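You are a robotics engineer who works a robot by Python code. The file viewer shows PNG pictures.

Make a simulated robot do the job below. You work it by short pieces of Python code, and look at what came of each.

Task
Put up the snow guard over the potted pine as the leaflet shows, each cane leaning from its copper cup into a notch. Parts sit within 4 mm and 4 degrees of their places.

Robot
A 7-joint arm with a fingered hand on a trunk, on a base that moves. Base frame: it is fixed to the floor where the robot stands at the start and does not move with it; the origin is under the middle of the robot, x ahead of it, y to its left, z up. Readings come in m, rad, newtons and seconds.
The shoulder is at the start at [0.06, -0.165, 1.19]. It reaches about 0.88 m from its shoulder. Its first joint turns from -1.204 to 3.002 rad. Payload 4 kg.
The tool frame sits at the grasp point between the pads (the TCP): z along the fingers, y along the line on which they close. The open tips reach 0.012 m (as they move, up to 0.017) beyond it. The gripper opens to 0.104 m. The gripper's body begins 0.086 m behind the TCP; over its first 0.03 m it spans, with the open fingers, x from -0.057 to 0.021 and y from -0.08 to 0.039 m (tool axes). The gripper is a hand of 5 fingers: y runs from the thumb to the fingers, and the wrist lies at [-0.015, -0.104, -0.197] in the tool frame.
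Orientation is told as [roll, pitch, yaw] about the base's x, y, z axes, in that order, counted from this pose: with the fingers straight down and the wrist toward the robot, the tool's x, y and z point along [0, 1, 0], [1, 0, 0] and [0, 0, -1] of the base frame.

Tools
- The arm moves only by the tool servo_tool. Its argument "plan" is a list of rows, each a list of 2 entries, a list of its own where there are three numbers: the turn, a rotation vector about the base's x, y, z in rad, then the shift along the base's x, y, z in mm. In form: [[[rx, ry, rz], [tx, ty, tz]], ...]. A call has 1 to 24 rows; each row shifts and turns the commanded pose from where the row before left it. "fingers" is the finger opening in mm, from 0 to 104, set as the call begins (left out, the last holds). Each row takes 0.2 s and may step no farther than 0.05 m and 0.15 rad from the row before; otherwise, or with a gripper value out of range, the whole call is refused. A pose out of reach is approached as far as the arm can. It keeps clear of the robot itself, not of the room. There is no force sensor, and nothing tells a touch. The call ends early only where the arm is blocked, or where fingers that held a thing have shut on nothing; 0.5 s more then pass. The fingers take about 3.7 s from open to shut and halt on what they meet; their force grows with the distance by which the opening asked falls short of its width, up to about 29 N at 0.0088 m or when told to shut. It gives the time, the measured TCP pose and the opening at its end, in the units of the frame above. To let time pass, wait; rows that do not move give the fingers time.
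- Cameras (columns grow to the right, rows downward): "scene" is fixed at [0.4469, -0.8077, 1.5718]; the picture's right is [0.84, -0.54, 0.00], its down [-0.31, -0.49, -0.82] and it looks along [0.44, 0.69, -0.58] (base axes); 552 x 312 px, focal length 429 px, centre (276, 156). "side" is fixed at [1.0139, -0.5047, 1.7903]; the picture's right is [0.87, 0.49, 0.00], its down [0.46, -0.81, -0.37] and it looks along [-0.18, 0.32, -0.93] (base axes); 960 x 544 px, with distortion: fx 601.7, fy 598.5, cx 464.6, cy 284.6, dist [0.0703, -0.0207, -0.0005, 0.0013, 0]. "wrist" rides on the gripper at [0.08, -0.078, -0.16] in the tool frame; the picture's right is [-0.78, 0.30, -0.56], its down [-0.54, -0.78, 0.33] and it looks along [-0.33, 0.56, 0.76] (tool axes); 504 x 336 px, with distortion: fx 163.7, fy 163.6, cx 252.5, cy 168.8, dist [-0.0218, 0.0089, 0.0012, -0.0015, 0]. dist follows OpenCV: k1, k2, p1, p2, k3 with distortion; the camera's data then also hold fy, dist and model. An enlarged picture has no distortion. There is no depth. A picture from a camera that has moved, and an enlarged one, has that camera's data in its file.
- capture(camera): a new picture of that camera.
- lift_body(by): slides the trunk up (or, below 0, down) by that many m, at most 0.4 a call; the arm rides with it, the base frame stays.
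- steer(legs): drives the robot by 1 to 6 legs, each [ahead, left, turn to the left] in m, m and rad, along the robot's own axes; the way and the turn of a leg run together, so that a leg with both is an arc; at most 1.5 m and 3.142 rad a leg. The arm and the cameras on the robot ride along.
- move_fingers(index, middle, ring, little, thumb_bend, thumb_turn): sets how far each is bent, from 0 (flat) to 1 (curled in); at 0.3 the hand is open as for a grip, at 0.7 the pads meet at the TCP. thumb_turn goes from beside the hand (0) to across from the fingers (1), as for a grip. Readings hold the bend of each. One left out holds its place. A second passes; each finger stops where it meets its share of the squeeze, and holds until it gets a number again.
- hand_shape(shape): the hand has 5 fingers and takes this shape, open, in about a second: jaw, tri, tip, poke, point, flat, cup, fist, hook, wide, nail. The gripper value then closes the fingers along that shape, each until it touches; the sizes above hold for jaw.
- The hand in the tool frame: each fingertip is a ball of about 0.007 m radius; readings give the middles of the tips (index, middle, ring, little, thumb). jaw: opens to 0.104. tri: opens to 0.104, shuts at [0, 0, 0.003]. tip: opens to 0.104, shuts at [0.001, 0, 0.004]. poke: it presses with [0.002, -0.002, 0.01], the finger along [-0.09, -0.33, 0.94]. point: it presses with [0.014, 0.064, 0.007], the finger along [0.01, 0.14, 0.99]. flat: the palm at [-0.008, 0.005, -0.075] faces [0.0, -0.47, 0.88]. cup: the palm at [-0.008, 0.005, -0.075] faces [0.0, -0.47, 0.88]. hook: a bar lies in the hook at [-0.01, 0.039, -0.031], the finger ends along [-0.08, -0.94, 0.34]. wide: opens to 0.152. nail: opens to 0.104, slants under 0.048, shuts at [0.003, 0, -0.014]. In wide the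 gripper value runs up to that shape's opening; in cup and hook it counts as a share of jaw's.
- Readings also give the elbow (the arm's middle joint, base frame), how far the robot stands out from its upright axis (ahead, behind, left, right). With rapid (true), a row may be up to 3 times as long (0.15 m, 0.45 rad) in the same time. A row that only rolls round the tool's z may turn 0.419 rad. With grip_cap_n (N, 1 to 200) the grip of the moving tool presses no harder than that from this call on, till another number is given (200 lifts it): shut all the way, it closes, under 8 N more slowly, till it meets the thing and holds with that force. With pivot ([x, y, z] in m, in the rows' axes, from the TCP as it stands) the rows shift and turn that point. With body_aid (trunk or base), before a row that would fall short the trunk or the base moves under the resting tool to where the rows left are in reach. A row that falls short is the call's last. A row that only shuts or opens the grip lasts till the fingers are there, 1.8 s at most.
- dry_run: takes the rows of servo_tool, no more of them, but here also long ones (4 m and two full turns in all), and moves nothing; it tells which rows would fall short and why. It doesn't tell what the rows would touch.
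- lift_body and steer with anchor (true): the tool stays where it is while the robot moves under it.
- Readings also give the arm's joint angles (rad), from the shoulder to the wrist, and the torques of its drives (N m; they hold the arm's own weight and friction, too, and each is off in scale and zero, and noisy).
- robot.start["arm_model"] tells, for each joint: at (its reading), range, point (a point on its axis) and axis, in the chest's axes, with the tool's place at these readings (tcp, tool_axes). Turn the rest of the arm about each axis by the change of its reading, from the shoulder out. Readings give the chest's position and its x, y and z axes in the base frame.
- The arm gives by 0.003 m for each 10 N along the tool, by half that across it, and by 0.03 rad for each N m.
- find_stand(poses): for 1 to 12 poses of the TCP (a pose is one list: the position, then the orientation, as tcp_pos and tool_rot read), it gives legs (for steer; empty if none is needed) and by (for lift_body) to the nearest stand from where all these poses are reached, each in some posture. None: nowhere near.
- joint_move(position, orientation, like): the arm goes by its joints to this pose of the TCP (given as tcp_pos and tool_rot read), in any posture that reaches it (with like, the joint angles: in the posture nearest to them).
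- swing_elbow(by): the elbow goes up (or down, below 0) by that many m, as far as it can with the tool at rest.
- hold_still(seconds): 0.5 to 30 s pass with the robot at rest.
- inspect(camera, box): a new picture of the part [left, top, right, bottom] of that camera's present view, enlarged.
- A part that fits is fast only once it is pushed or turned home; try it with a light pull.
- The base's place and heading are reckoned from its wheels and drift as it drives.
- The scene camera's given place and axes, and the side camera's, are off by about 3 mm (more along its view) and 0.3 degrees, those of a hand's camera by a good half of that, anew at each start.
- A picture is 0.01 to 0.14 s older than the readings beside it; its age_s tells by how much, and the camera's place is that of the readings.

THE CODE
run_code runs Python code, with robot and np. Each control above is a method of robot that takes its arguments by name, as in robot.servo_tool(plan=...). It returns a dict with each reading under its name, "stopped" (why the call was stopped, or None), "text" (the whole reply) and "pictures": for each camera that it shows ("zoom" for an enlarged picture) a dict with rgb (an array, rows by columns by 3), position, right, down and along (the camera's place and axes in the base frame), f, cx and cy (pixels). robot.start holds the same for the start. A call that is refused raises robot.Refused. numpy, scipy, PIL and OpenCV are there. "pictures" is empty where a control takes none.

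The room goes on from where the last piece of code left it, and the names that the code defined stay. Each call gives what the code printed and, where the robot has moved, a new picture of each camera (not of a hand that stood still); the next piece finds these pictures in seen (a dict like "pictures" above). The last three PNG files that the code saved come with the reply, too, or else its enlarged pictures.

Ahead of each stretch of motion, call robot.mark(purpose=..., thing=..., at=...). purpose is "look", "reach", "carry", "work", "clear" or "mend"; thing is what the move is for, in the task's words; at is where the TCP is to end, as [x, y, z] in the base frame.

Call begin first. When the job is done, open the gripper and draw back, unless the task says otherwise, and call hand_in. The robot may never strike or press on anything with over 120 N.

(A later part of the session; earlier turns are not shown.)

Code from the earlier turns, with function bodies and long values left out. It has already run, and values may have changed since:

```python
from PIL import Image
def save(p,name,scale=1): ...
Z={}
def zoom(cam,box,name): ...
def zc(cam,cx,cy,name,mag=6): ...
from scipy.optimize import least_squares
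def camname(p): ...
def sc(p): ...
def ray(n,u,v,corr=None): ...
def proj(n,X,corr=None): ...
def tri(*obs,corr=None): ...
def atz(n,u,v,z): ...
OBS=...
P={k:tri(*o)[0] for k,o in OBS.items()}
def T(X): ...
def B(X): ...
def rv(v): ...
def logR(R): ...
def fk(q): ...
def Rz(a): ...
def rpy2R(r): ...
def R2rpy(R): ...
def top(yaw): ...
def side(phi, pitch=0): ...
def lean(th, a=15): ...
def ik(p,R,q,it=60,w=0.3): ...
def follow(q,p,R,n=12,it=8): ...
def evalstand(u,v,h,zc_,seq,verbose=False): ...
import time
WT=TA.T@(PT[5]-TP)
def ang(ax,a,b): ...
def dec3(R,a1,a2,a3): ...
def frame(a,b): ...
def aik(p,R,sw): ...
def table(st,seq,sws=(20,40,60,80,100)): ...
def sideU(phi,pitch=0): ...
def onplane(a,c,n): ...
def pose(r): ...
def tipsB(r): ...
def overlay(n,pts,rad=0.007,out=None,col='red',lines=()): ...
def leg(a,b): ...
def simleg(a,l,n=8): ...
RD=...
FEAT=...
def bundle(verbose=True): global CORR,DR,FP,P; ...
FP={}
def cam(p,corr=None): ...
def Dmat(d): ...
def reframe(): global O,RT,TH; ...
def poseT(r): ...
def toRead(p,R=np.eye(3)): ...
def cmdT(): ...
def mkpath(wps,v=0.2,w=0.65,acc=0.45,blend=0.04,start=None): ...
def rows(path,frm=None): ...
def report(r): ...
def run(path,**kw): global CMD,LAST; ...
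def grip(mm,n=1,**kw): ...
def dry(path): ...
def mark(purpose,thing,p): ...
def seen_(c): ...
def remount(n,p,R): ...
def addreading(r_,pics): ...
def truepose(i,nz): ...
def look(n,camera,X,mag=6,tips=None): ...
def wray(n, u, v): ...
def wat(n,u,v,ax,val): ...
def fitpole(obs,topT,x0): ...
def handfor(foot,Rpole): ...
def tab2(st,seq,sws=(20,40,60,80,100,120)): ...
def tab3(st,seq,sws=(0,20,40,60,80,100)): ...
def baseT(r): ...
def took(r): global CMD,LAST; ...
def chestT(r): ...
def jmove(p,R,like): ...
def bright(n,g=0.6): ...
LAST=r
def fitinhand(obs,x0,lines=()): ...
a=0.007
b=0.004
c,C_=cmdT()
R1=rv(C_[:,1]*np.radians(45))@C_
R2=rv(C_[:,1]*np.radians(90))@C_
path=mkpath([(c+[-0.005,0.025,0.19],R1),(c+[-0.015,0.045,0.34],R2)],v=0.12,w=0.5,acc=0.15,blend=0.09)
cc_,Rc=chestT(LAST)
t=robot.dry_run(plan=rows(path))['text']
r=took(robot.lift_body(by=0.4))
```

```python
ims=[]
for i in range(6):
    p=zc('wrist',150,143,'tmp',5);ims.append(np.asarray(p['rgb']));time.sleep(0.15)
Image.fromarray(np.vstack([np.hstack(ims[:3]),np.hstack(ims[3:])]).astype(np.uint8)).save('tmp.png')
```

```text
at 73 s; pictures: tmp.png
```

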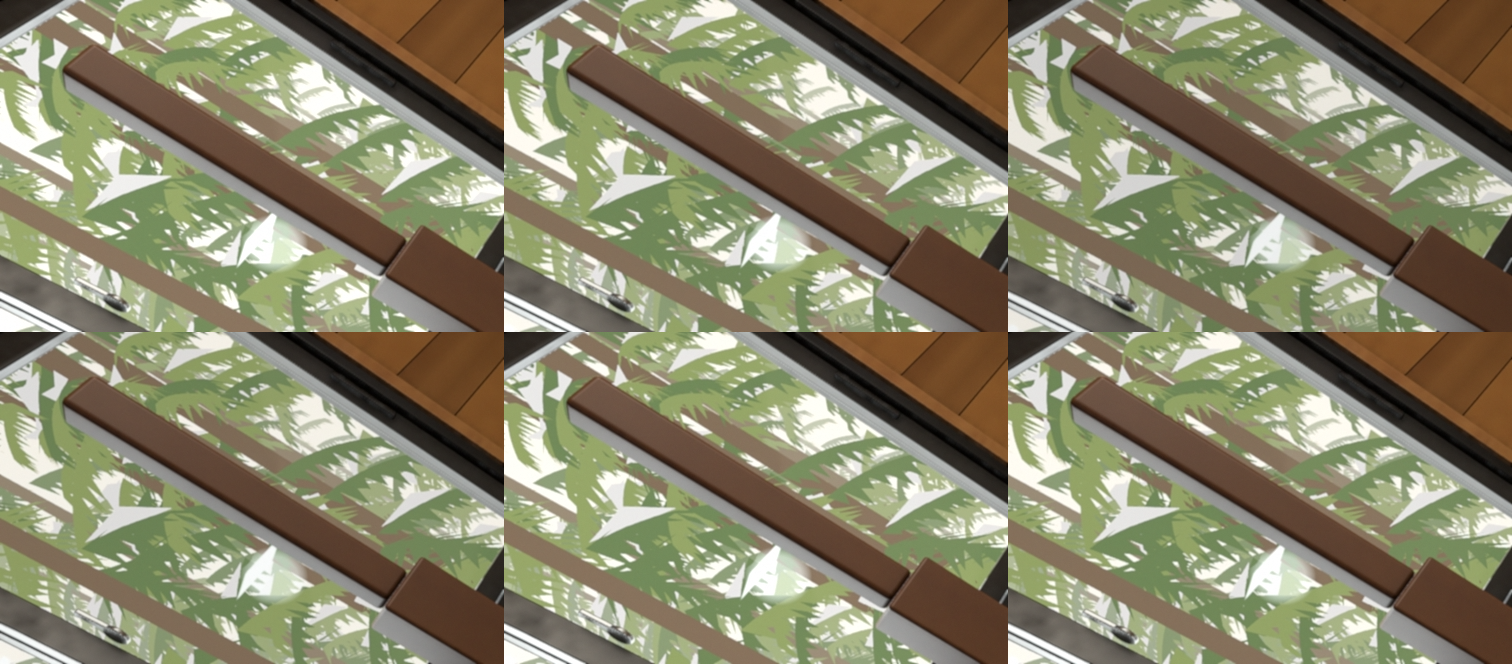

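```python
b=baseT(LAST)
r=took(robot.steer(legs=[leg(b,(-0.01,-0.555,90))]));print(r['grip_width'],r['fingertips']);r8=r
p,R=poseT(r)
look('q1s','scene',p-[0,0,0.21],6);look('q1d','side',p-[0,0,0.1],4.5);look('q1t','scene',p+[0.02,0,0.06],3.3,r)
```

```text
None base [-0.012 -0.552 90.349] tcp [ 0.1004 -0.0269  1.1811] [-0.005, 0.84, -0.257, 2.131, 0.522, -0.197, 1.859] [-0.845, 0.065]
0.0041 [[0.0086, 0.0085, 0.0038], [-0.009, 0.0085, 0.0041], [-0.0248, -0.004, -0.0657], [-0.0366, -0.0054, -0.0712], [0.0004, -0.0155, 0.0039]]
at 77 s; pictures: scene, wrist, side, q1s.png, q1d.png, q1t.png
```

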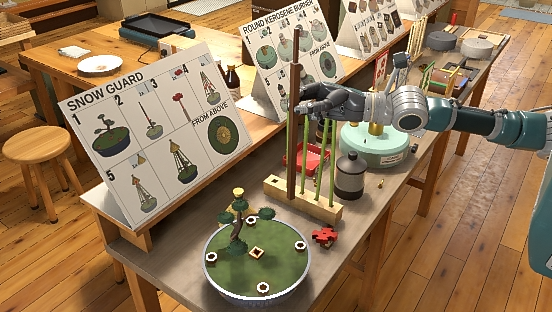

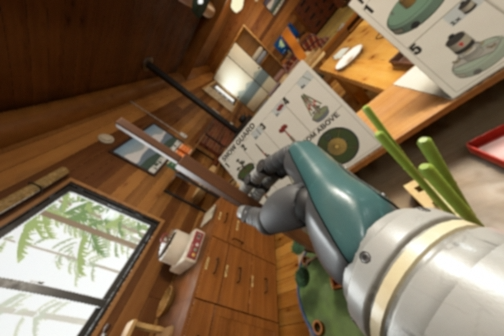

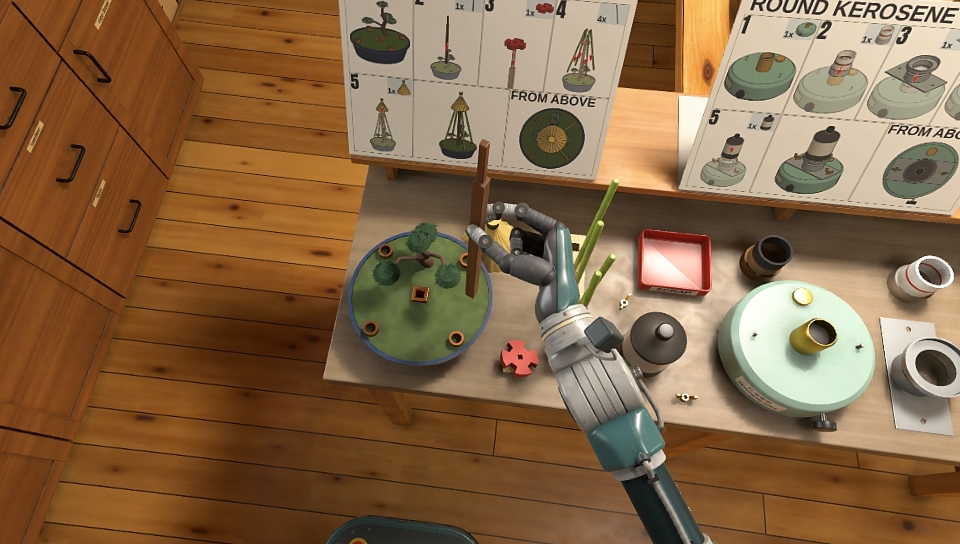

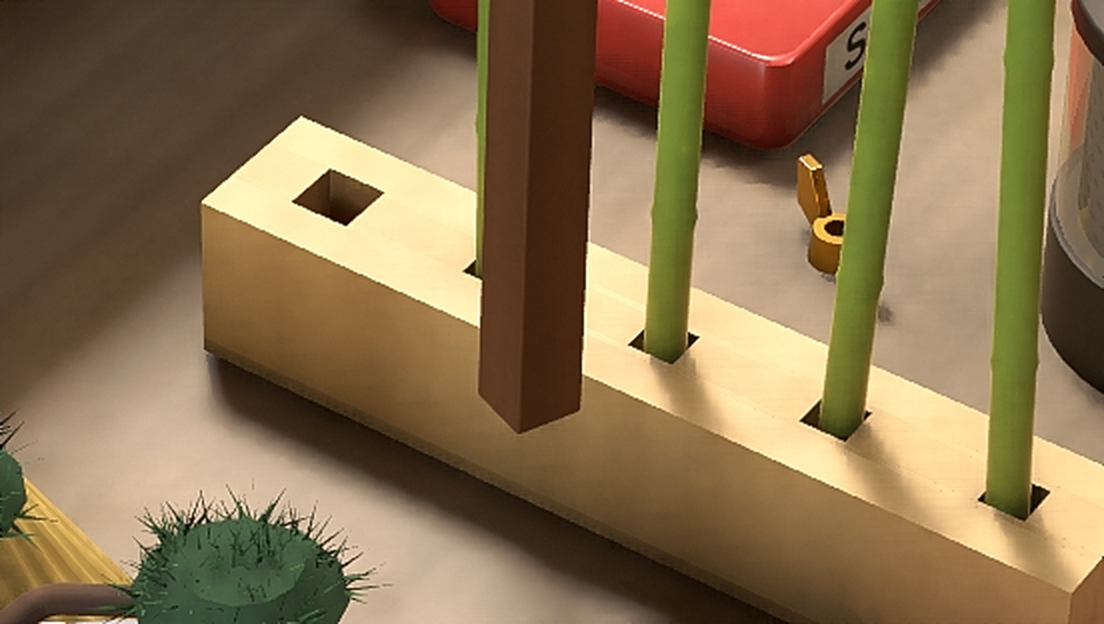

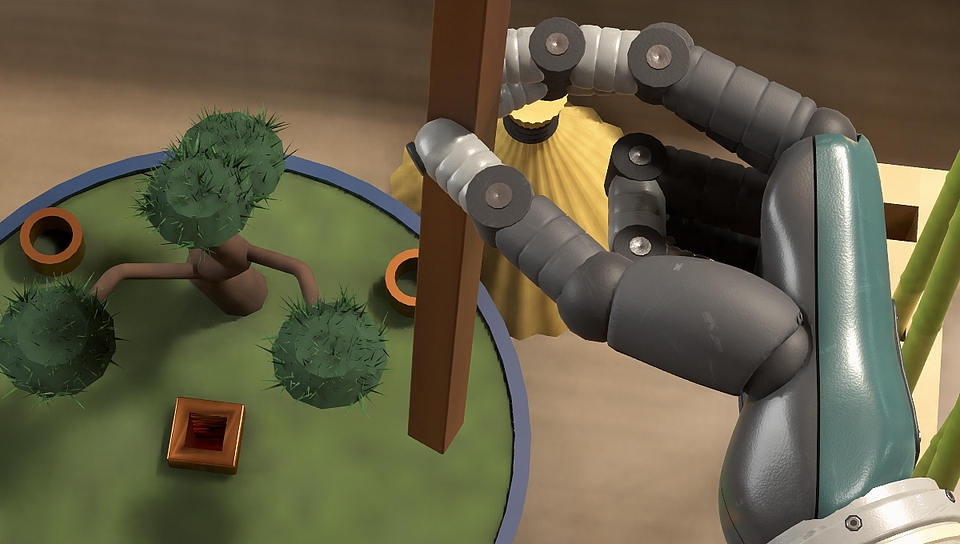

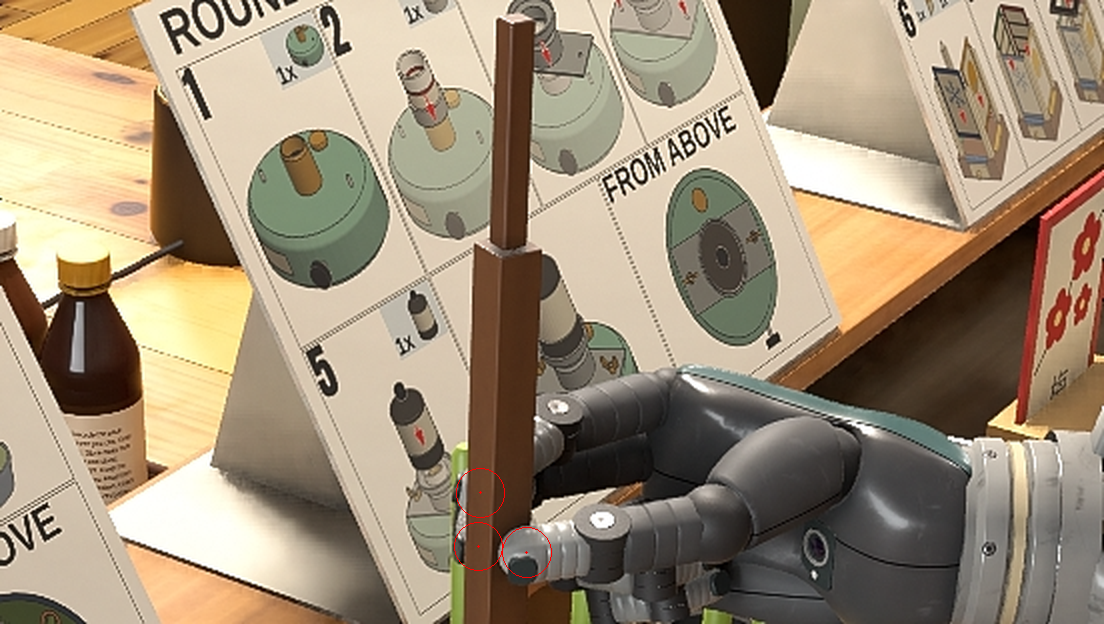

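```python
zc('side',490,175,'q1u',6)
zc('wrist',400,140,'q1w',4);zc('wrist',280,255,'q1w2',2.1)
```

```text
at 77 s; pictures: q1u.png, q1w.png, q1w2.png
```

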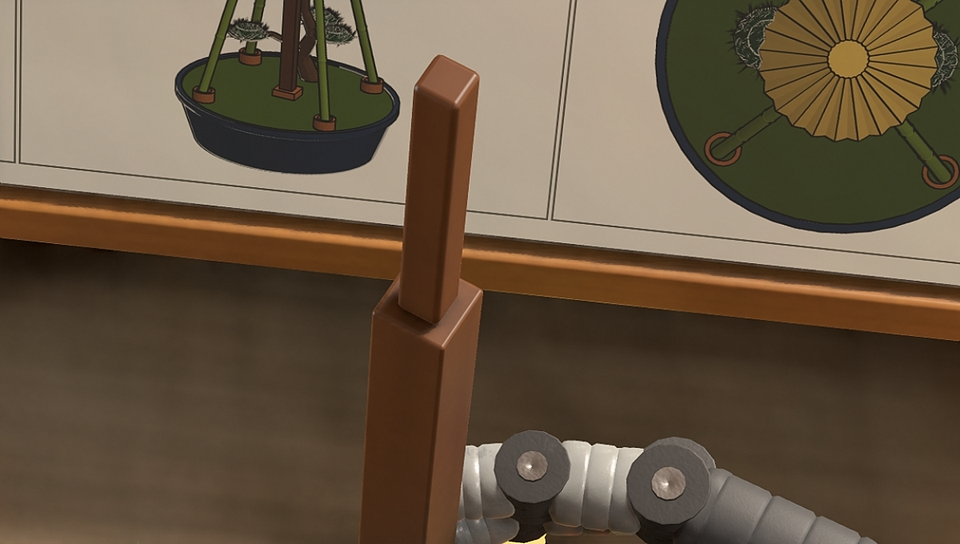

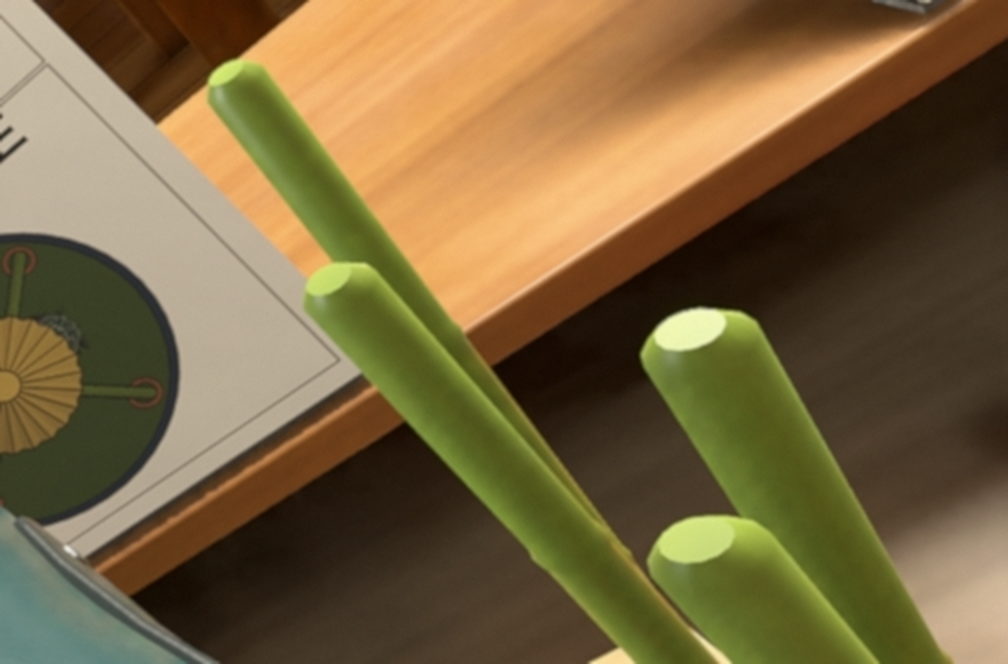

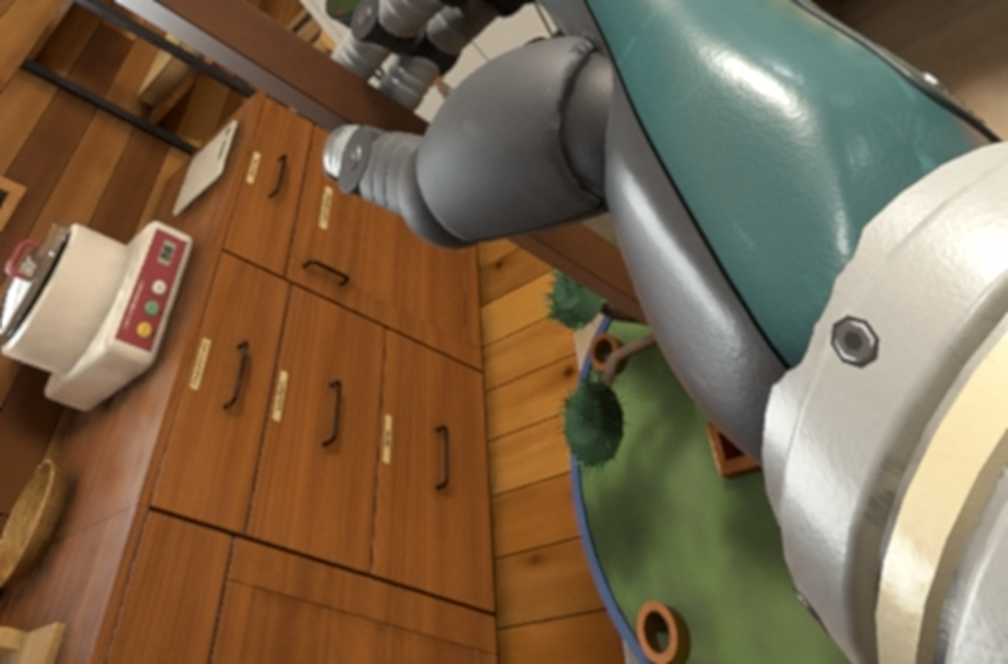

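```python
def addreading(r_,pics):
    RD.append(dict(r=r_,stand=3,pics=pics))
    for n in pics: remount(n,*pose(r_))
    return len(RD)-1
i=addreading(r8,['q1w','q1w2'])
for k,o in {'cane1':('q1w',226.5,73),'cane2':('q1w',329,279),'cane3':('q1w',690,329),'cane4':('q1w',697,540),'cupSW':('q1w2',658,632)}.items(): OBS[k].append(o)
FEAT+=[(i,'tj8',('q1d',497,195.5)),(i,'tj8',('q1t',601,520)),(i,'tj8',('q1w2',357,155)),(i,'r3',('q1w2',855,341)),(i,'r3',('q1d',853,522)),(i,'r3',('q1t',993,454))]
nz=bundle();reframe()
print(truepose(i,nz)[0],cmdT()[0],T(P['cupNE']),T(P['rack1b']))
def fitpole(obs,x0,yaw=0):
    def res(x):
        Rr=rv([x[3],x[4],0])@rv([0,0,x[5]]);out=[]
        for n,loc,u,v in obs: out.extend(proj(n,B(x[:3]+Rr@np.array(loc)))-[u,v])
        return out
    s=least_squares(res,np.r_[x0,0,0,np.radians(yaw)],x_scale=.001);print('foot',s.x[:3],'rot deg',np.degrees(s.x[3:]).round(2),'res',s.fun.round(1));return s.x[:3],rv([s.x[3],s.x[4],0])@rv([0,0,s.x[5]])
a=0.007
ft,Rp=fitpole([('q1s',(-a,a,0),478,394),('q1s',(-a,-a,0),519,435),('q1s',(a,-a,0),580,410),('q1d',(-a,-a,0),408,435),('q1d',(a,-a,0),443,455),('q1d',(a,a,0),463,423),
('q1u',(0,0,.372),446.5,81),('q1t',(0,0,.372),515,18),('q1u',(-a,-a,.31),371,313),('q1u',(a,-a,.31),443,349),('q1u',(a,a,.31),485,291),('q1t',(-a,-a,.31),503,254)],[0.1,-0.02,0.96],-22)
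c,C_=cmdT();fh=C_.T@(ft-c);Rh=C_.T@Rp;print(fh,'grip pt',C_.T@(ft+Rp[:,2]*0.222-c))
SK=np.mean([T(P['sock_'+k]) for k in 'abcd'],0);print(SK)
```

```text
cost 36.28451870324447 
 {'scene': array([ 0.0031,  0.0013,  0.001 ,  0.0005, -0.0032,  0.0002]), 'side': array([-0.0032,  0.0016, -0.0012,  0.0002,  0.0012, -0.0026]), 'wrist': array([-0.0011, -0.0023, -0.0014,  0.0006,  0.0018, -0.0009])} 
drift [[ 0.0006 -0.0014 -0.0001]
 [-0.0034 -0.0007  0.0061]
 [-0.0111 -0.0049  0.0231]
 [-0.0115 -0.006   0.0172]] 
noise [[ 0.0346 -0.0739  0.1179  0.1812 -0.7826 -0.2174]
 [-0.0041 -0.0008 -0.1009  0.0293 -0.0691  0.0348]
 [-0.0033 -0.2957 -0.2964  1.5836 -0.121  -0.2694]
 [-0.0099  0.2897 -0.0127 -1.1132  0.8521  0.4646]
 [-0.0137 -0.0071  0.2965 -0.1977  0.303   0.0786]]
[('tj', 'h0w', array([-2.1,  3.4])), ('tip4', 'h2s', array([ 5.9, -0.7])), ('tip4', 'h2e', array([-4.3, -4.5])), ('tip0', 'h2d', array([-5.8,  2.2])), ('tip0', 'w2t', array([-2.6,  4.7])), ('tip4', 'w2t', array([ 3.8, -1.8])), ('tip1', 'w2t', array([-1.7,  4.9])), ('tip1', 'p3s', array([ 3.3, -3. ])), ('tip4', 'p3d', array([-3.7,  0.4]))]
[ 0.0994 -0.0285  1.1814] [ 0.0994 -0.0285  1.1811] [0.0705 0.0705 0.8527] [ 0.2347 -0.0748  0.7817]
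foot [ 0.0884 -0.0302  0.9596] rot deg [ -0.61   1.28 -23.26] res [-1.2 -1.5 -0.2 -0.3  3.3 -0.9 -2.9 -0.3 -1.1  0.1  0.2 -2.   1.2 -1.  -0.5 -1.9 -0.8  1.3  0.6  3.2  0.2 -1.2 -3.3  4.2]
[-0.2214 -0.0071  0.0092] grip pt [ 0.0005 -0.0017  0.0058]
[0.0003 0.0001 0.8481]
at 77 s; pictures: none, as the robot has not moved
```

```python
mark('carry','pole',handfor([0,0,0.813],np.eye(3))[0])
wps=[handfor([0.04,-0.055,0.93],Rz(-14)),(*handfor([0.002,-0.022,0.882],Rz(-3)),0.08),(*handfor([0,0,0.858],Rz(0)),0.04)]
path=mkpath(wps,v=0.1,w=0.4,acc=0.15,blend=0.025)
t=robot.dry_run(plan=rows(path))['text'];print(len(path),t[:60]);assert t.startswith('every')
r=run(path)
look('q2s','scene',[0,0,0.865],6);look('q2d','side',[0,0,0.865],6);look('q2u','side',[0,0,1.18],6)
```

```text
15 every row is in reach
fingertips at the last pose, as now be
t 81.4 stopped None tcp [ 0.0036 -0.001   1.0806] err mm [-2.2 -2.8  0.9] deg [-0.2   0.03 -0.01] grip 0.0038 
 q [0.709, 0.859, -1.237, 1.623, 0.487, 0.349, 2.03] tq [12.71, 5.28, 9.32, 3.76, 0.16, 0.89, 0.02] trunk [-0.845, 0.065] 
 tips [[0.008, 0.0106, 0.0038], [-0.009, 0.0085, 0.0041], [-0.0248, -0.004, -0.0657], [-0.0366, -0.0054, -0.0712], [0.0004, -0.0155, 0.0039]]
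at 81 s; pictures: scene, wrist, side, q2s.png, q2d.png, q2u.png
```

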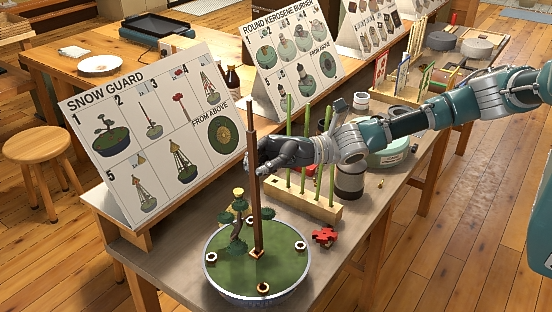

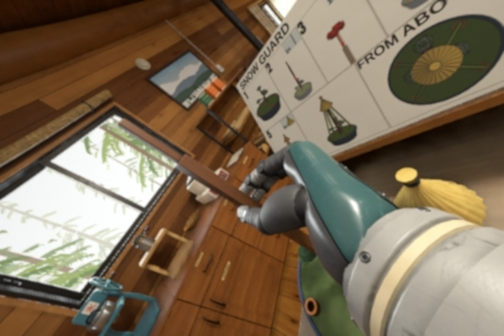

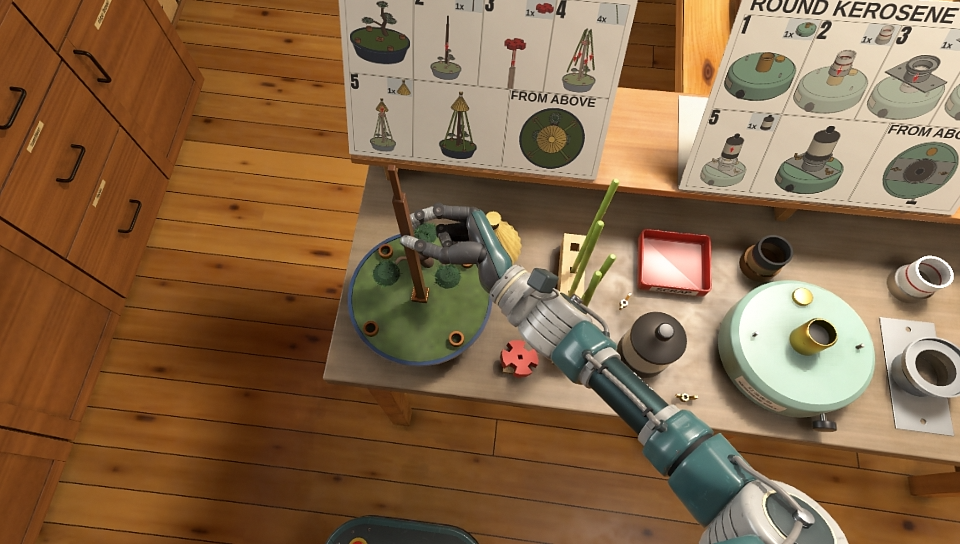

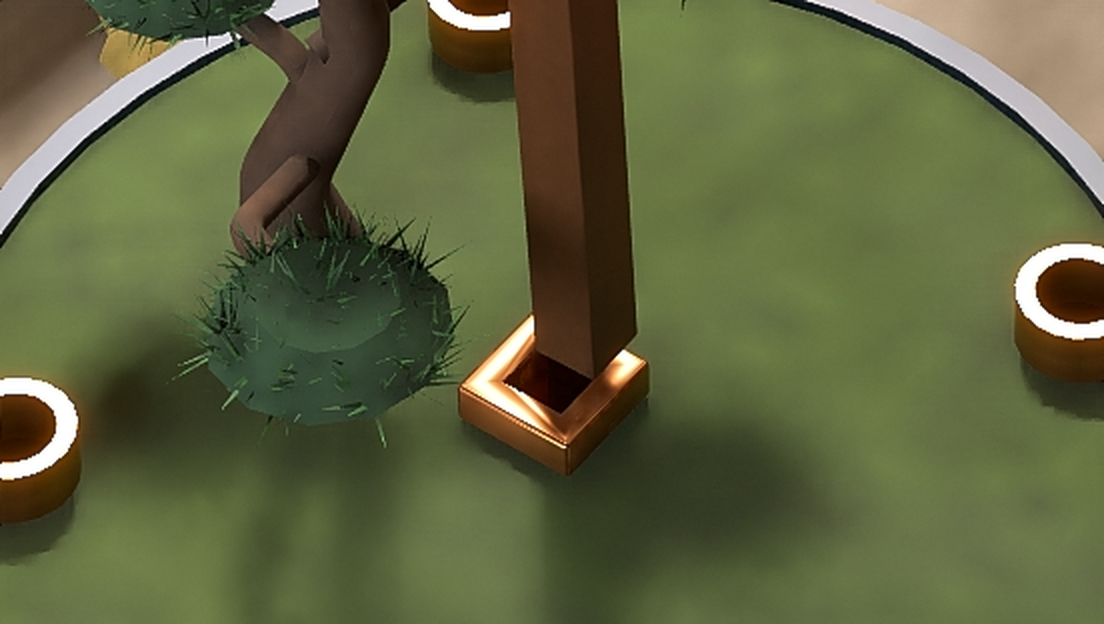

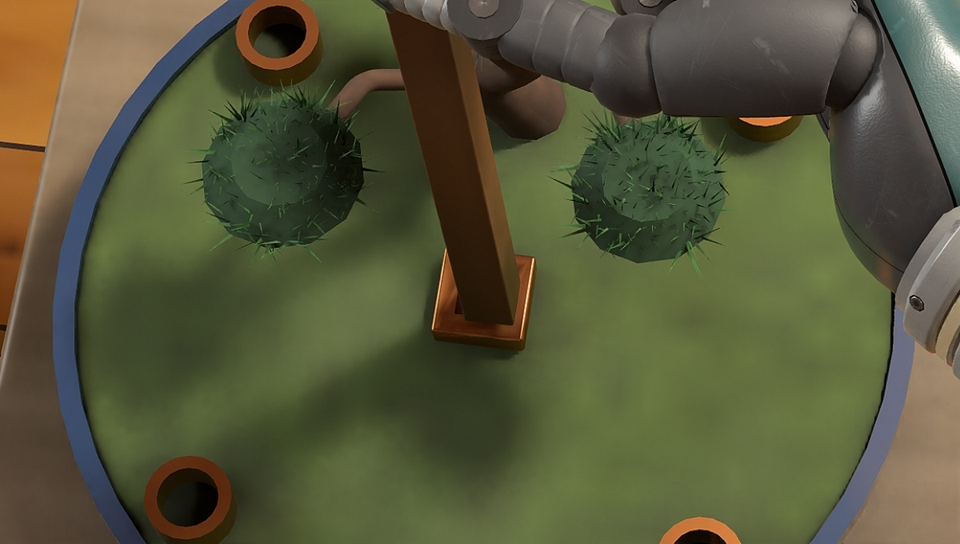

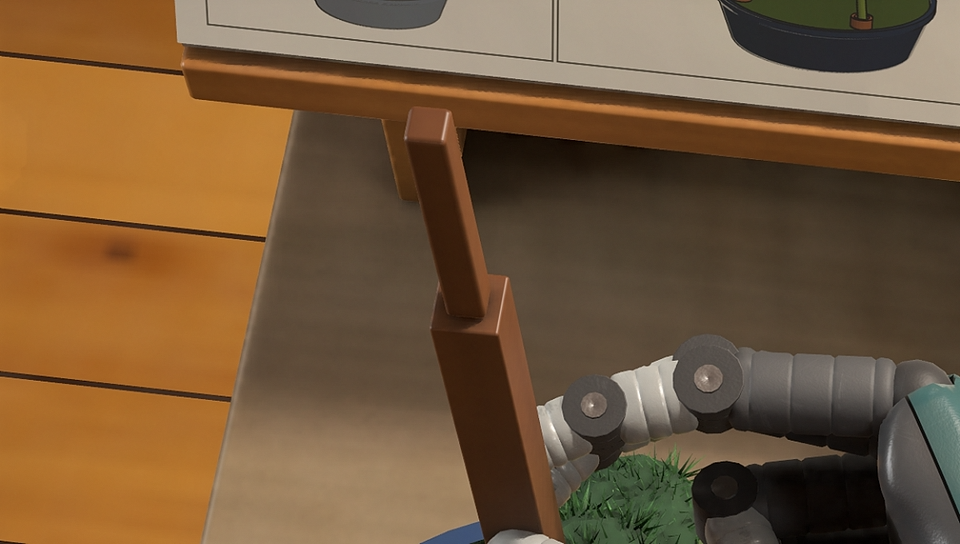

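```python
ft,Rp=fitpole([('q2s',(-a,a,0),536,350),('q2s',(-a,-a,0),594,379),('q2s',(a,-a,0),637,333),('q2d',(-a,-a,0),465,320),('q2d',(a,-a,0),513.5,325),('q2d',(a,a,0),519,279),
('q2u',(0,0,.372),428,125),('q2u',(-a,-a,.31),430,330),('q2u',(a,-a,.31),497,334),('q2u',(a,a,.31),509,276)],[0,0,0.86])
for nm,o in {'sockhole':[('sock',479.3,264),('socks',539.5,316)]}.items(): print(T(tri(*o)[0]))
p,R=poseT(LAST);print('r3',T(atz('q2d',917,303,(p+R@FP['r3'])[2]))-(p+R@FP['r3']))
```

```text
foot [ 0.0038 -0.0048  0.8572] rot deg [-1.02 -1.33  1.21] res [-3.1 -0.7  0.5  1.6  1.6 -1.2 -1.3  1.   0.3  0.5  1.3 -0.2 -0.9 -1.3 -1.3  0.5  2.2  2.1  0.3 -1.2]
[-0.0002 -0.      0.8478]
r3 [-0.0129 -0.0241  0.    ]
at 81 s; pictures: none, as the robot has not moved
```

```python
c,C_=cmdT();fh=C_.T@(ft-c);Rh=C_.T@Rp
r=run(mkpath([handfor([0,0,0.8515],Rz(0.5))],v=0.02,w=0.05,acc=0.04))
look('q3s','scene',[0,0,0.865],6);look('q3d','side',[0,0,0.865],6);look('q3u','side',[0,0,1.18],6)
```

```text
t 83.1 stopped None tcp [0.0048 0.0004 1.0737] err mm [-2.5 -2.1 -0.2] deg [ 0.15 -0.03  0.17] grip 0.0038 
 q [0.672, 0.838, -1.211, 1.592, 0.492, 0.393, 1.997] tq [12.68, 5.59, 9.16, 3.46, 0.16, 0.85, -0.02] trunk [-0.845, 0.065] 
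 tips [[0.009, 0.0095, 0.0039], [-0.009, 0.0085, 0.0041], [-0.0248, -0.004, -0.0657], [-0.0366, -0.0054, -0.0712], [-0.0008, -0.0151, 0.0047]]
at 83 s; pictures: scene, wrist, side, q3s.png, q3d.png, q3u.png
```

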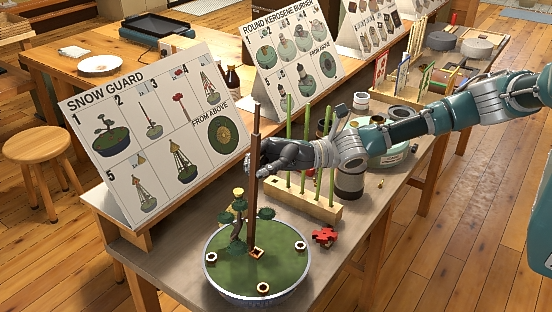

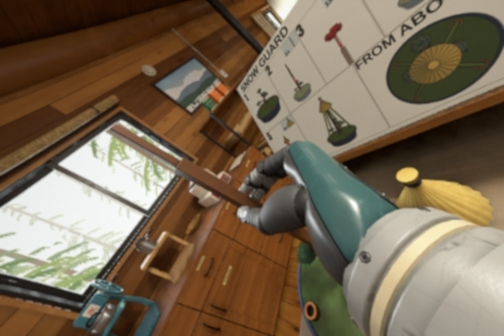

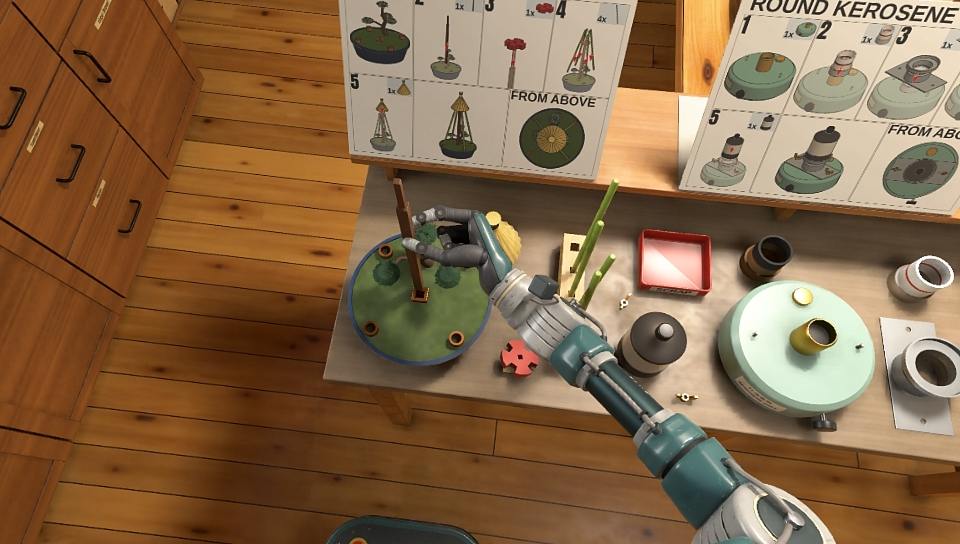

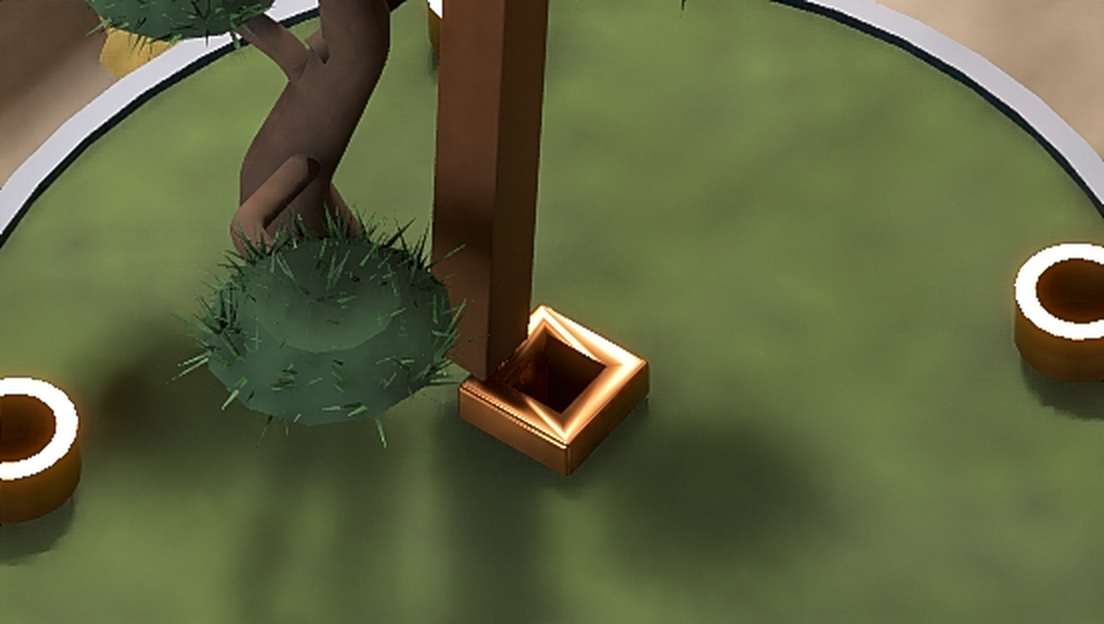

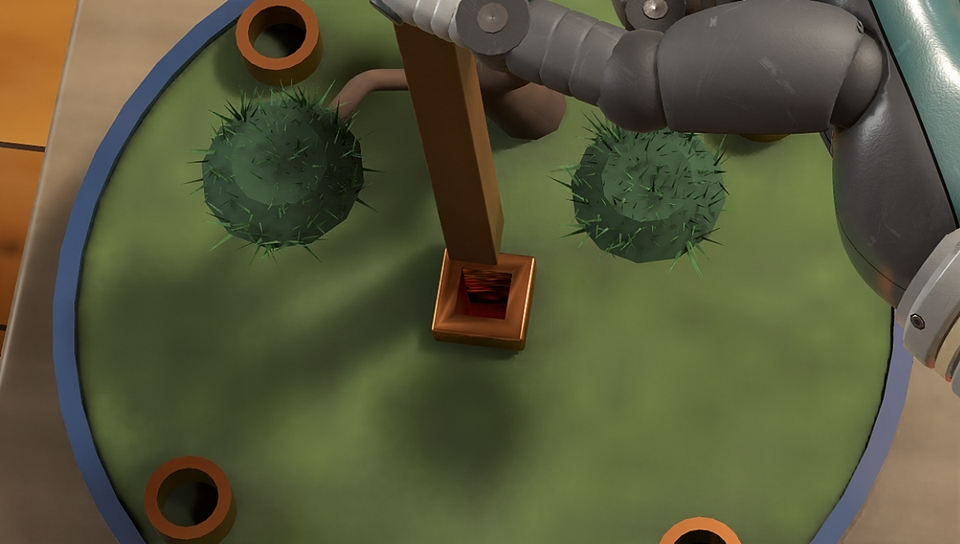

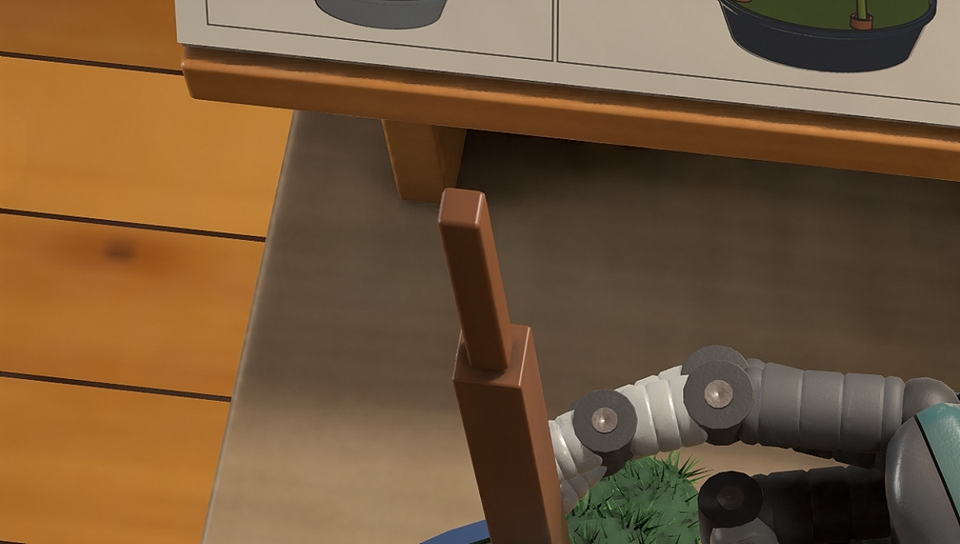

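```python
def series(n,X,dt=0.5,camera='scene',name='ser',crop=(176,60,376,260)):
    global LAST
    ims=[]
    for i in range(n):
        r=robot.hold_still(seconds=dt);LAST=r
        look('tmp',camera,X,6);im=np.asarray(Z['tmp']['rgb'])[crop[1]:crop[3],crop[0]:crop[2]];ims.append(im)
        t=r['fingertips'];print(r['time'],r['grip_width'],t[0],t[1],t[4],r['bend'])
    k=(n+1)//2
    Image.fromarray(np.vstack([np.hstack(ims[:k]),np.hstack(ims[k:])]).astype(np.uint8)).resize((k*300,600),Image.LANCZOS).save('tmp.png')
series(8,[0,0,0.865])
```

```text
83.6 0.0038 [0.009, 0.0095, 0.0039] [-0.009, 0.0085, 0.0041] [-0.0008, -0.0151, 0.0047] [0.68, 0.68, 1.0, 1.0, 0.69, 1.0]
84.1 0.0038 [0.009, 0.0095, 0.0039] [-0.009, 0.0085, 0.0041] [-0.0008, -0.0151, 0.0047] [0.68, 0.69, 1.0, 1.0, 0.69, 1.0]
84.6 0.0038 [0.009, 0.0095, 0.0039] [-0.009, 0.0085, 0.0041] [-0.0008, -0.0151, 0.0047] [0.68, 0.69, 1.0, 1.0, 0.69, 1.0]
85.1 0.0038 [0.009, 0.0095, 0.0039] [-0.009, 0.0085, 0.0041] [-0.0008, -0.0151, 0.0047] [0.68, 0.69, 1.0, 1.0, 0.69, 1.0]
85.6 0.0038 [0.009, 0.0095, 0.0039] [-0.009, 0.0085, 0.0041] [-0.0008, -0.0151, 0.0047] [0.68, 0.69, 1.0, 1.0, 0.69, 1.0]
86.1 0.0038 [0.009, 0.0095, 0.0039] [-0.009, 0.0085, 0.0041] [-0.0008, -0.0151, 0.0047] [0.68, 0.69, 1.0, 1.0, 0.69, 1.0]
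86.6 0.0038 [0.009, 0.0095, 0.0039] [-0.009, 0.0085, 0.0041] [-0.0008, -0.0151, 0.0047] [0.68, 0.69, 1.0, 1.0, 0.69, 1.0]
87.1 0.0038 [0.009, 0.0095, 0.0039] [-0.009, 0.0085, 0.0041] [-0.0008, -0.0151, 0.0047] [0.68, 0.69, 1.0, 1.0, 0.69, 1.0]
at 87 s; pictures: scene, wrist, side, tmp.png
```

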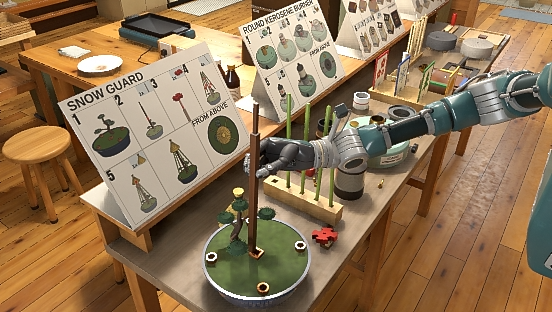

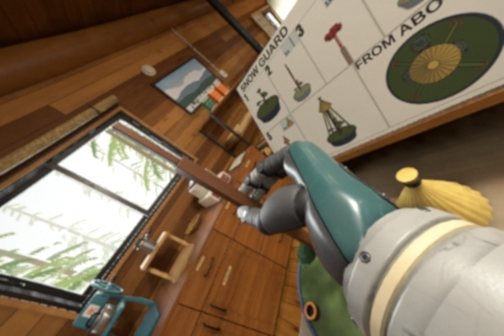

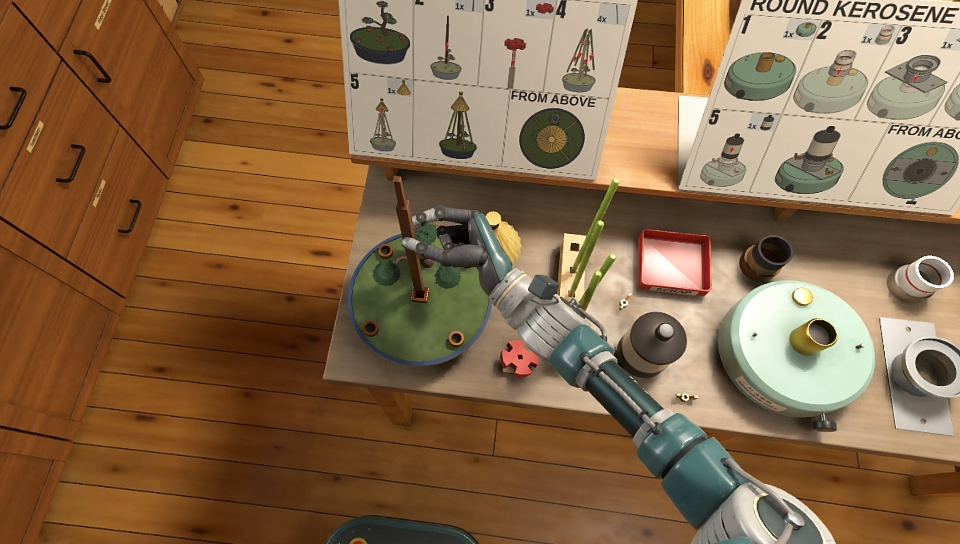

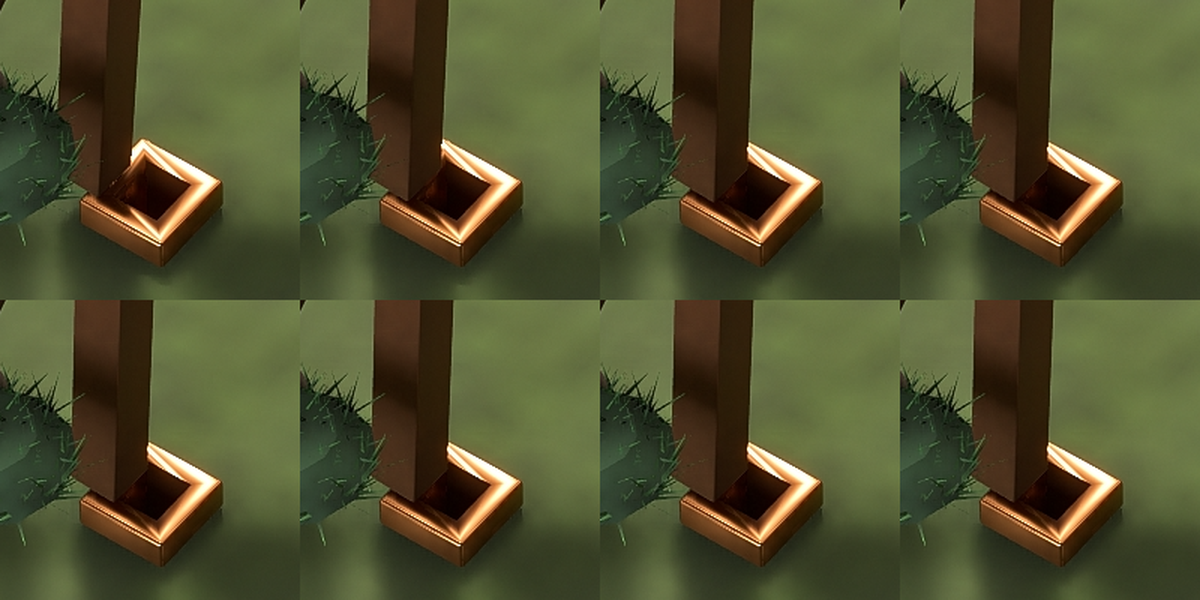

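```python
look('q4s','scene',[0,0,0.865],6);look('q4d','side',[0,0,0.865],6);look('q4u','side',[0,0,1.18],6)
```

```text
at 87 s; pictures: q4s.png, q4d.png, q4u.png
```

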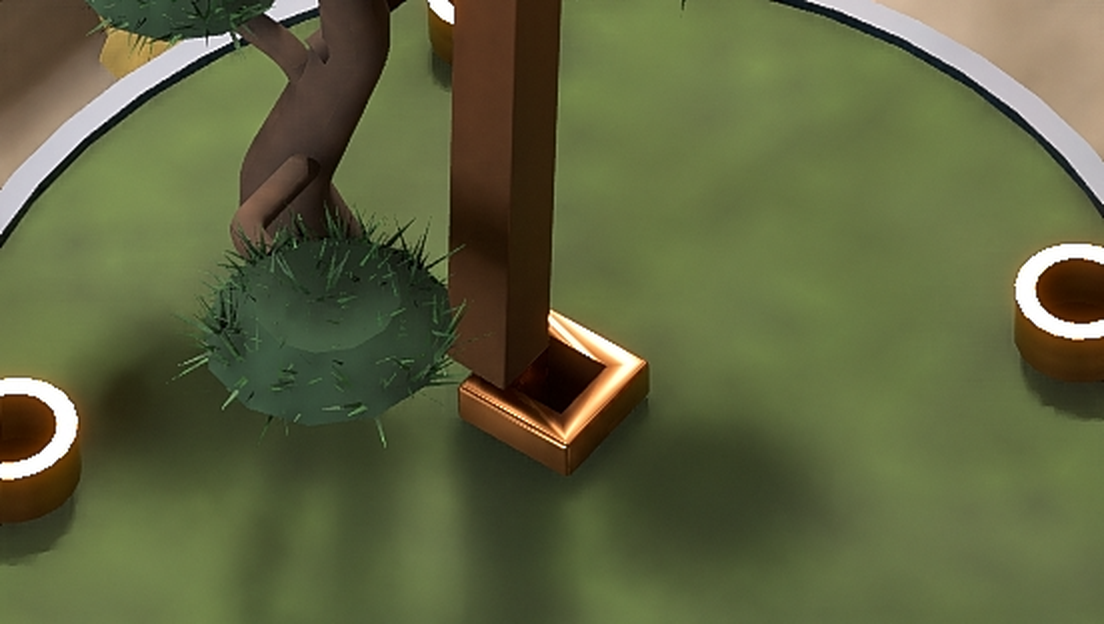

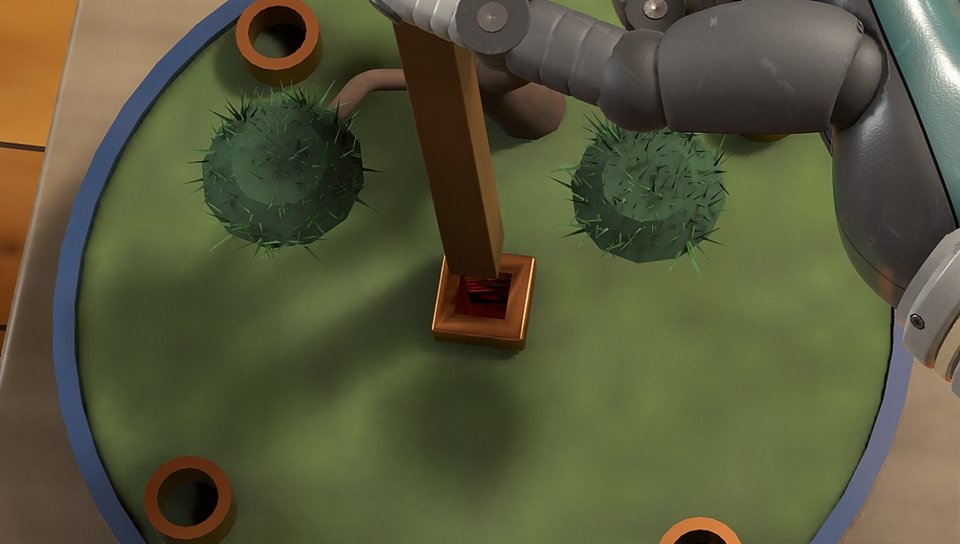

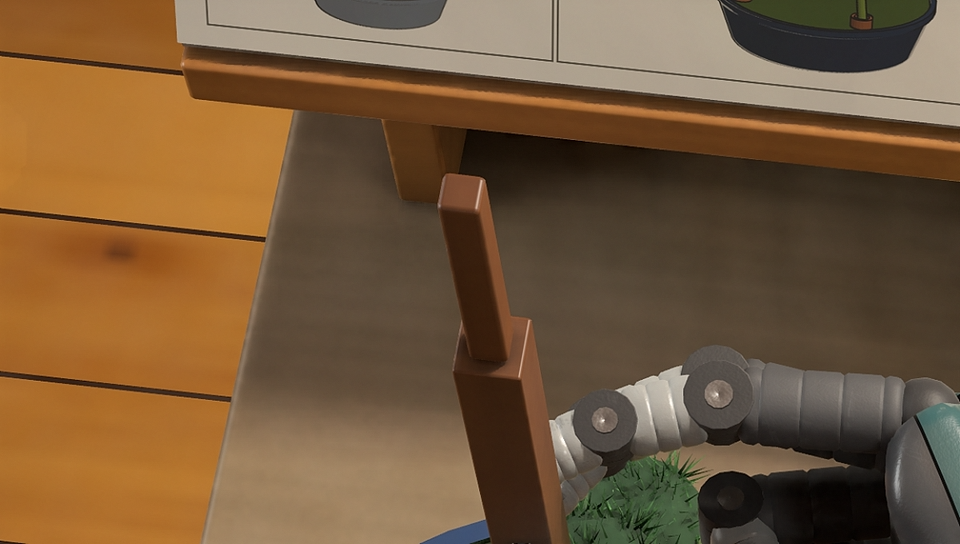

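```python
ft,Rp=fitpole([('q4s',(-a,-a,0),504,391),('q4s',(a,-a,0),549,343),('q4d',(-a,-a,0),449,273),('q4d',(a,-a,0),497,278),('q4d',(a,a,0),503,232),
('q4u',(0,0,.372),462,192),('q4u',(-a,-a,.31),453,372),('q4u',(a,-a,.31),520,379),('q4u',(a,a,.31),532,318)],[0,0,0.86])
c,C_=cmdT()
path=mkpath([(c+np.array([0,0,0.8505])-ft,C_)],v=0.015,acc=0.03)
r=run(path+[path[-1]]*3)
look('q5s','scene',[0,0,0.865],6);look('q5d','side',[0,0,0.865],6);look('q5u','side',[0,0,1.18],6)
```

```text
foot [-0.0035  0.0107  0.8516] rot deg [2.87 0.92 0.77] res [-0.5 -0.9 -0.2  0.7 -1.2  0.4  0.4  0.8  1.  -0.2 -0.5 -0.4 -1.3  0.7  2.   1.1  0.  -1.5]
t 89.2 stopped None tcp [ 0.0077 -0.0102  1.0728] err mm [-3. -2.  0.] deg [ 0.03 -0.2   0.16] grip 0.0038 
 q [0.642, 0.86, -1.194, 1.623, 0.499, 0.391, 1.976] tq [13.07, 6.3, 8.69, 3.86, 0.12, 0.92, 0.05] trunk [-0.845, 0.065] 
 tips [[0.009, 0.0095, 0.0039], [-0.009, 0.0085, 0.0041], [-0.0248, -0.004, -0.0657], [-0.0366, -0.0054, -0.0712], [-0.0008, -0.0151, 0.0047]]
at 89 s; pictures: scene, wrist, side, q5s.png, q5d.png, q5u.png
```

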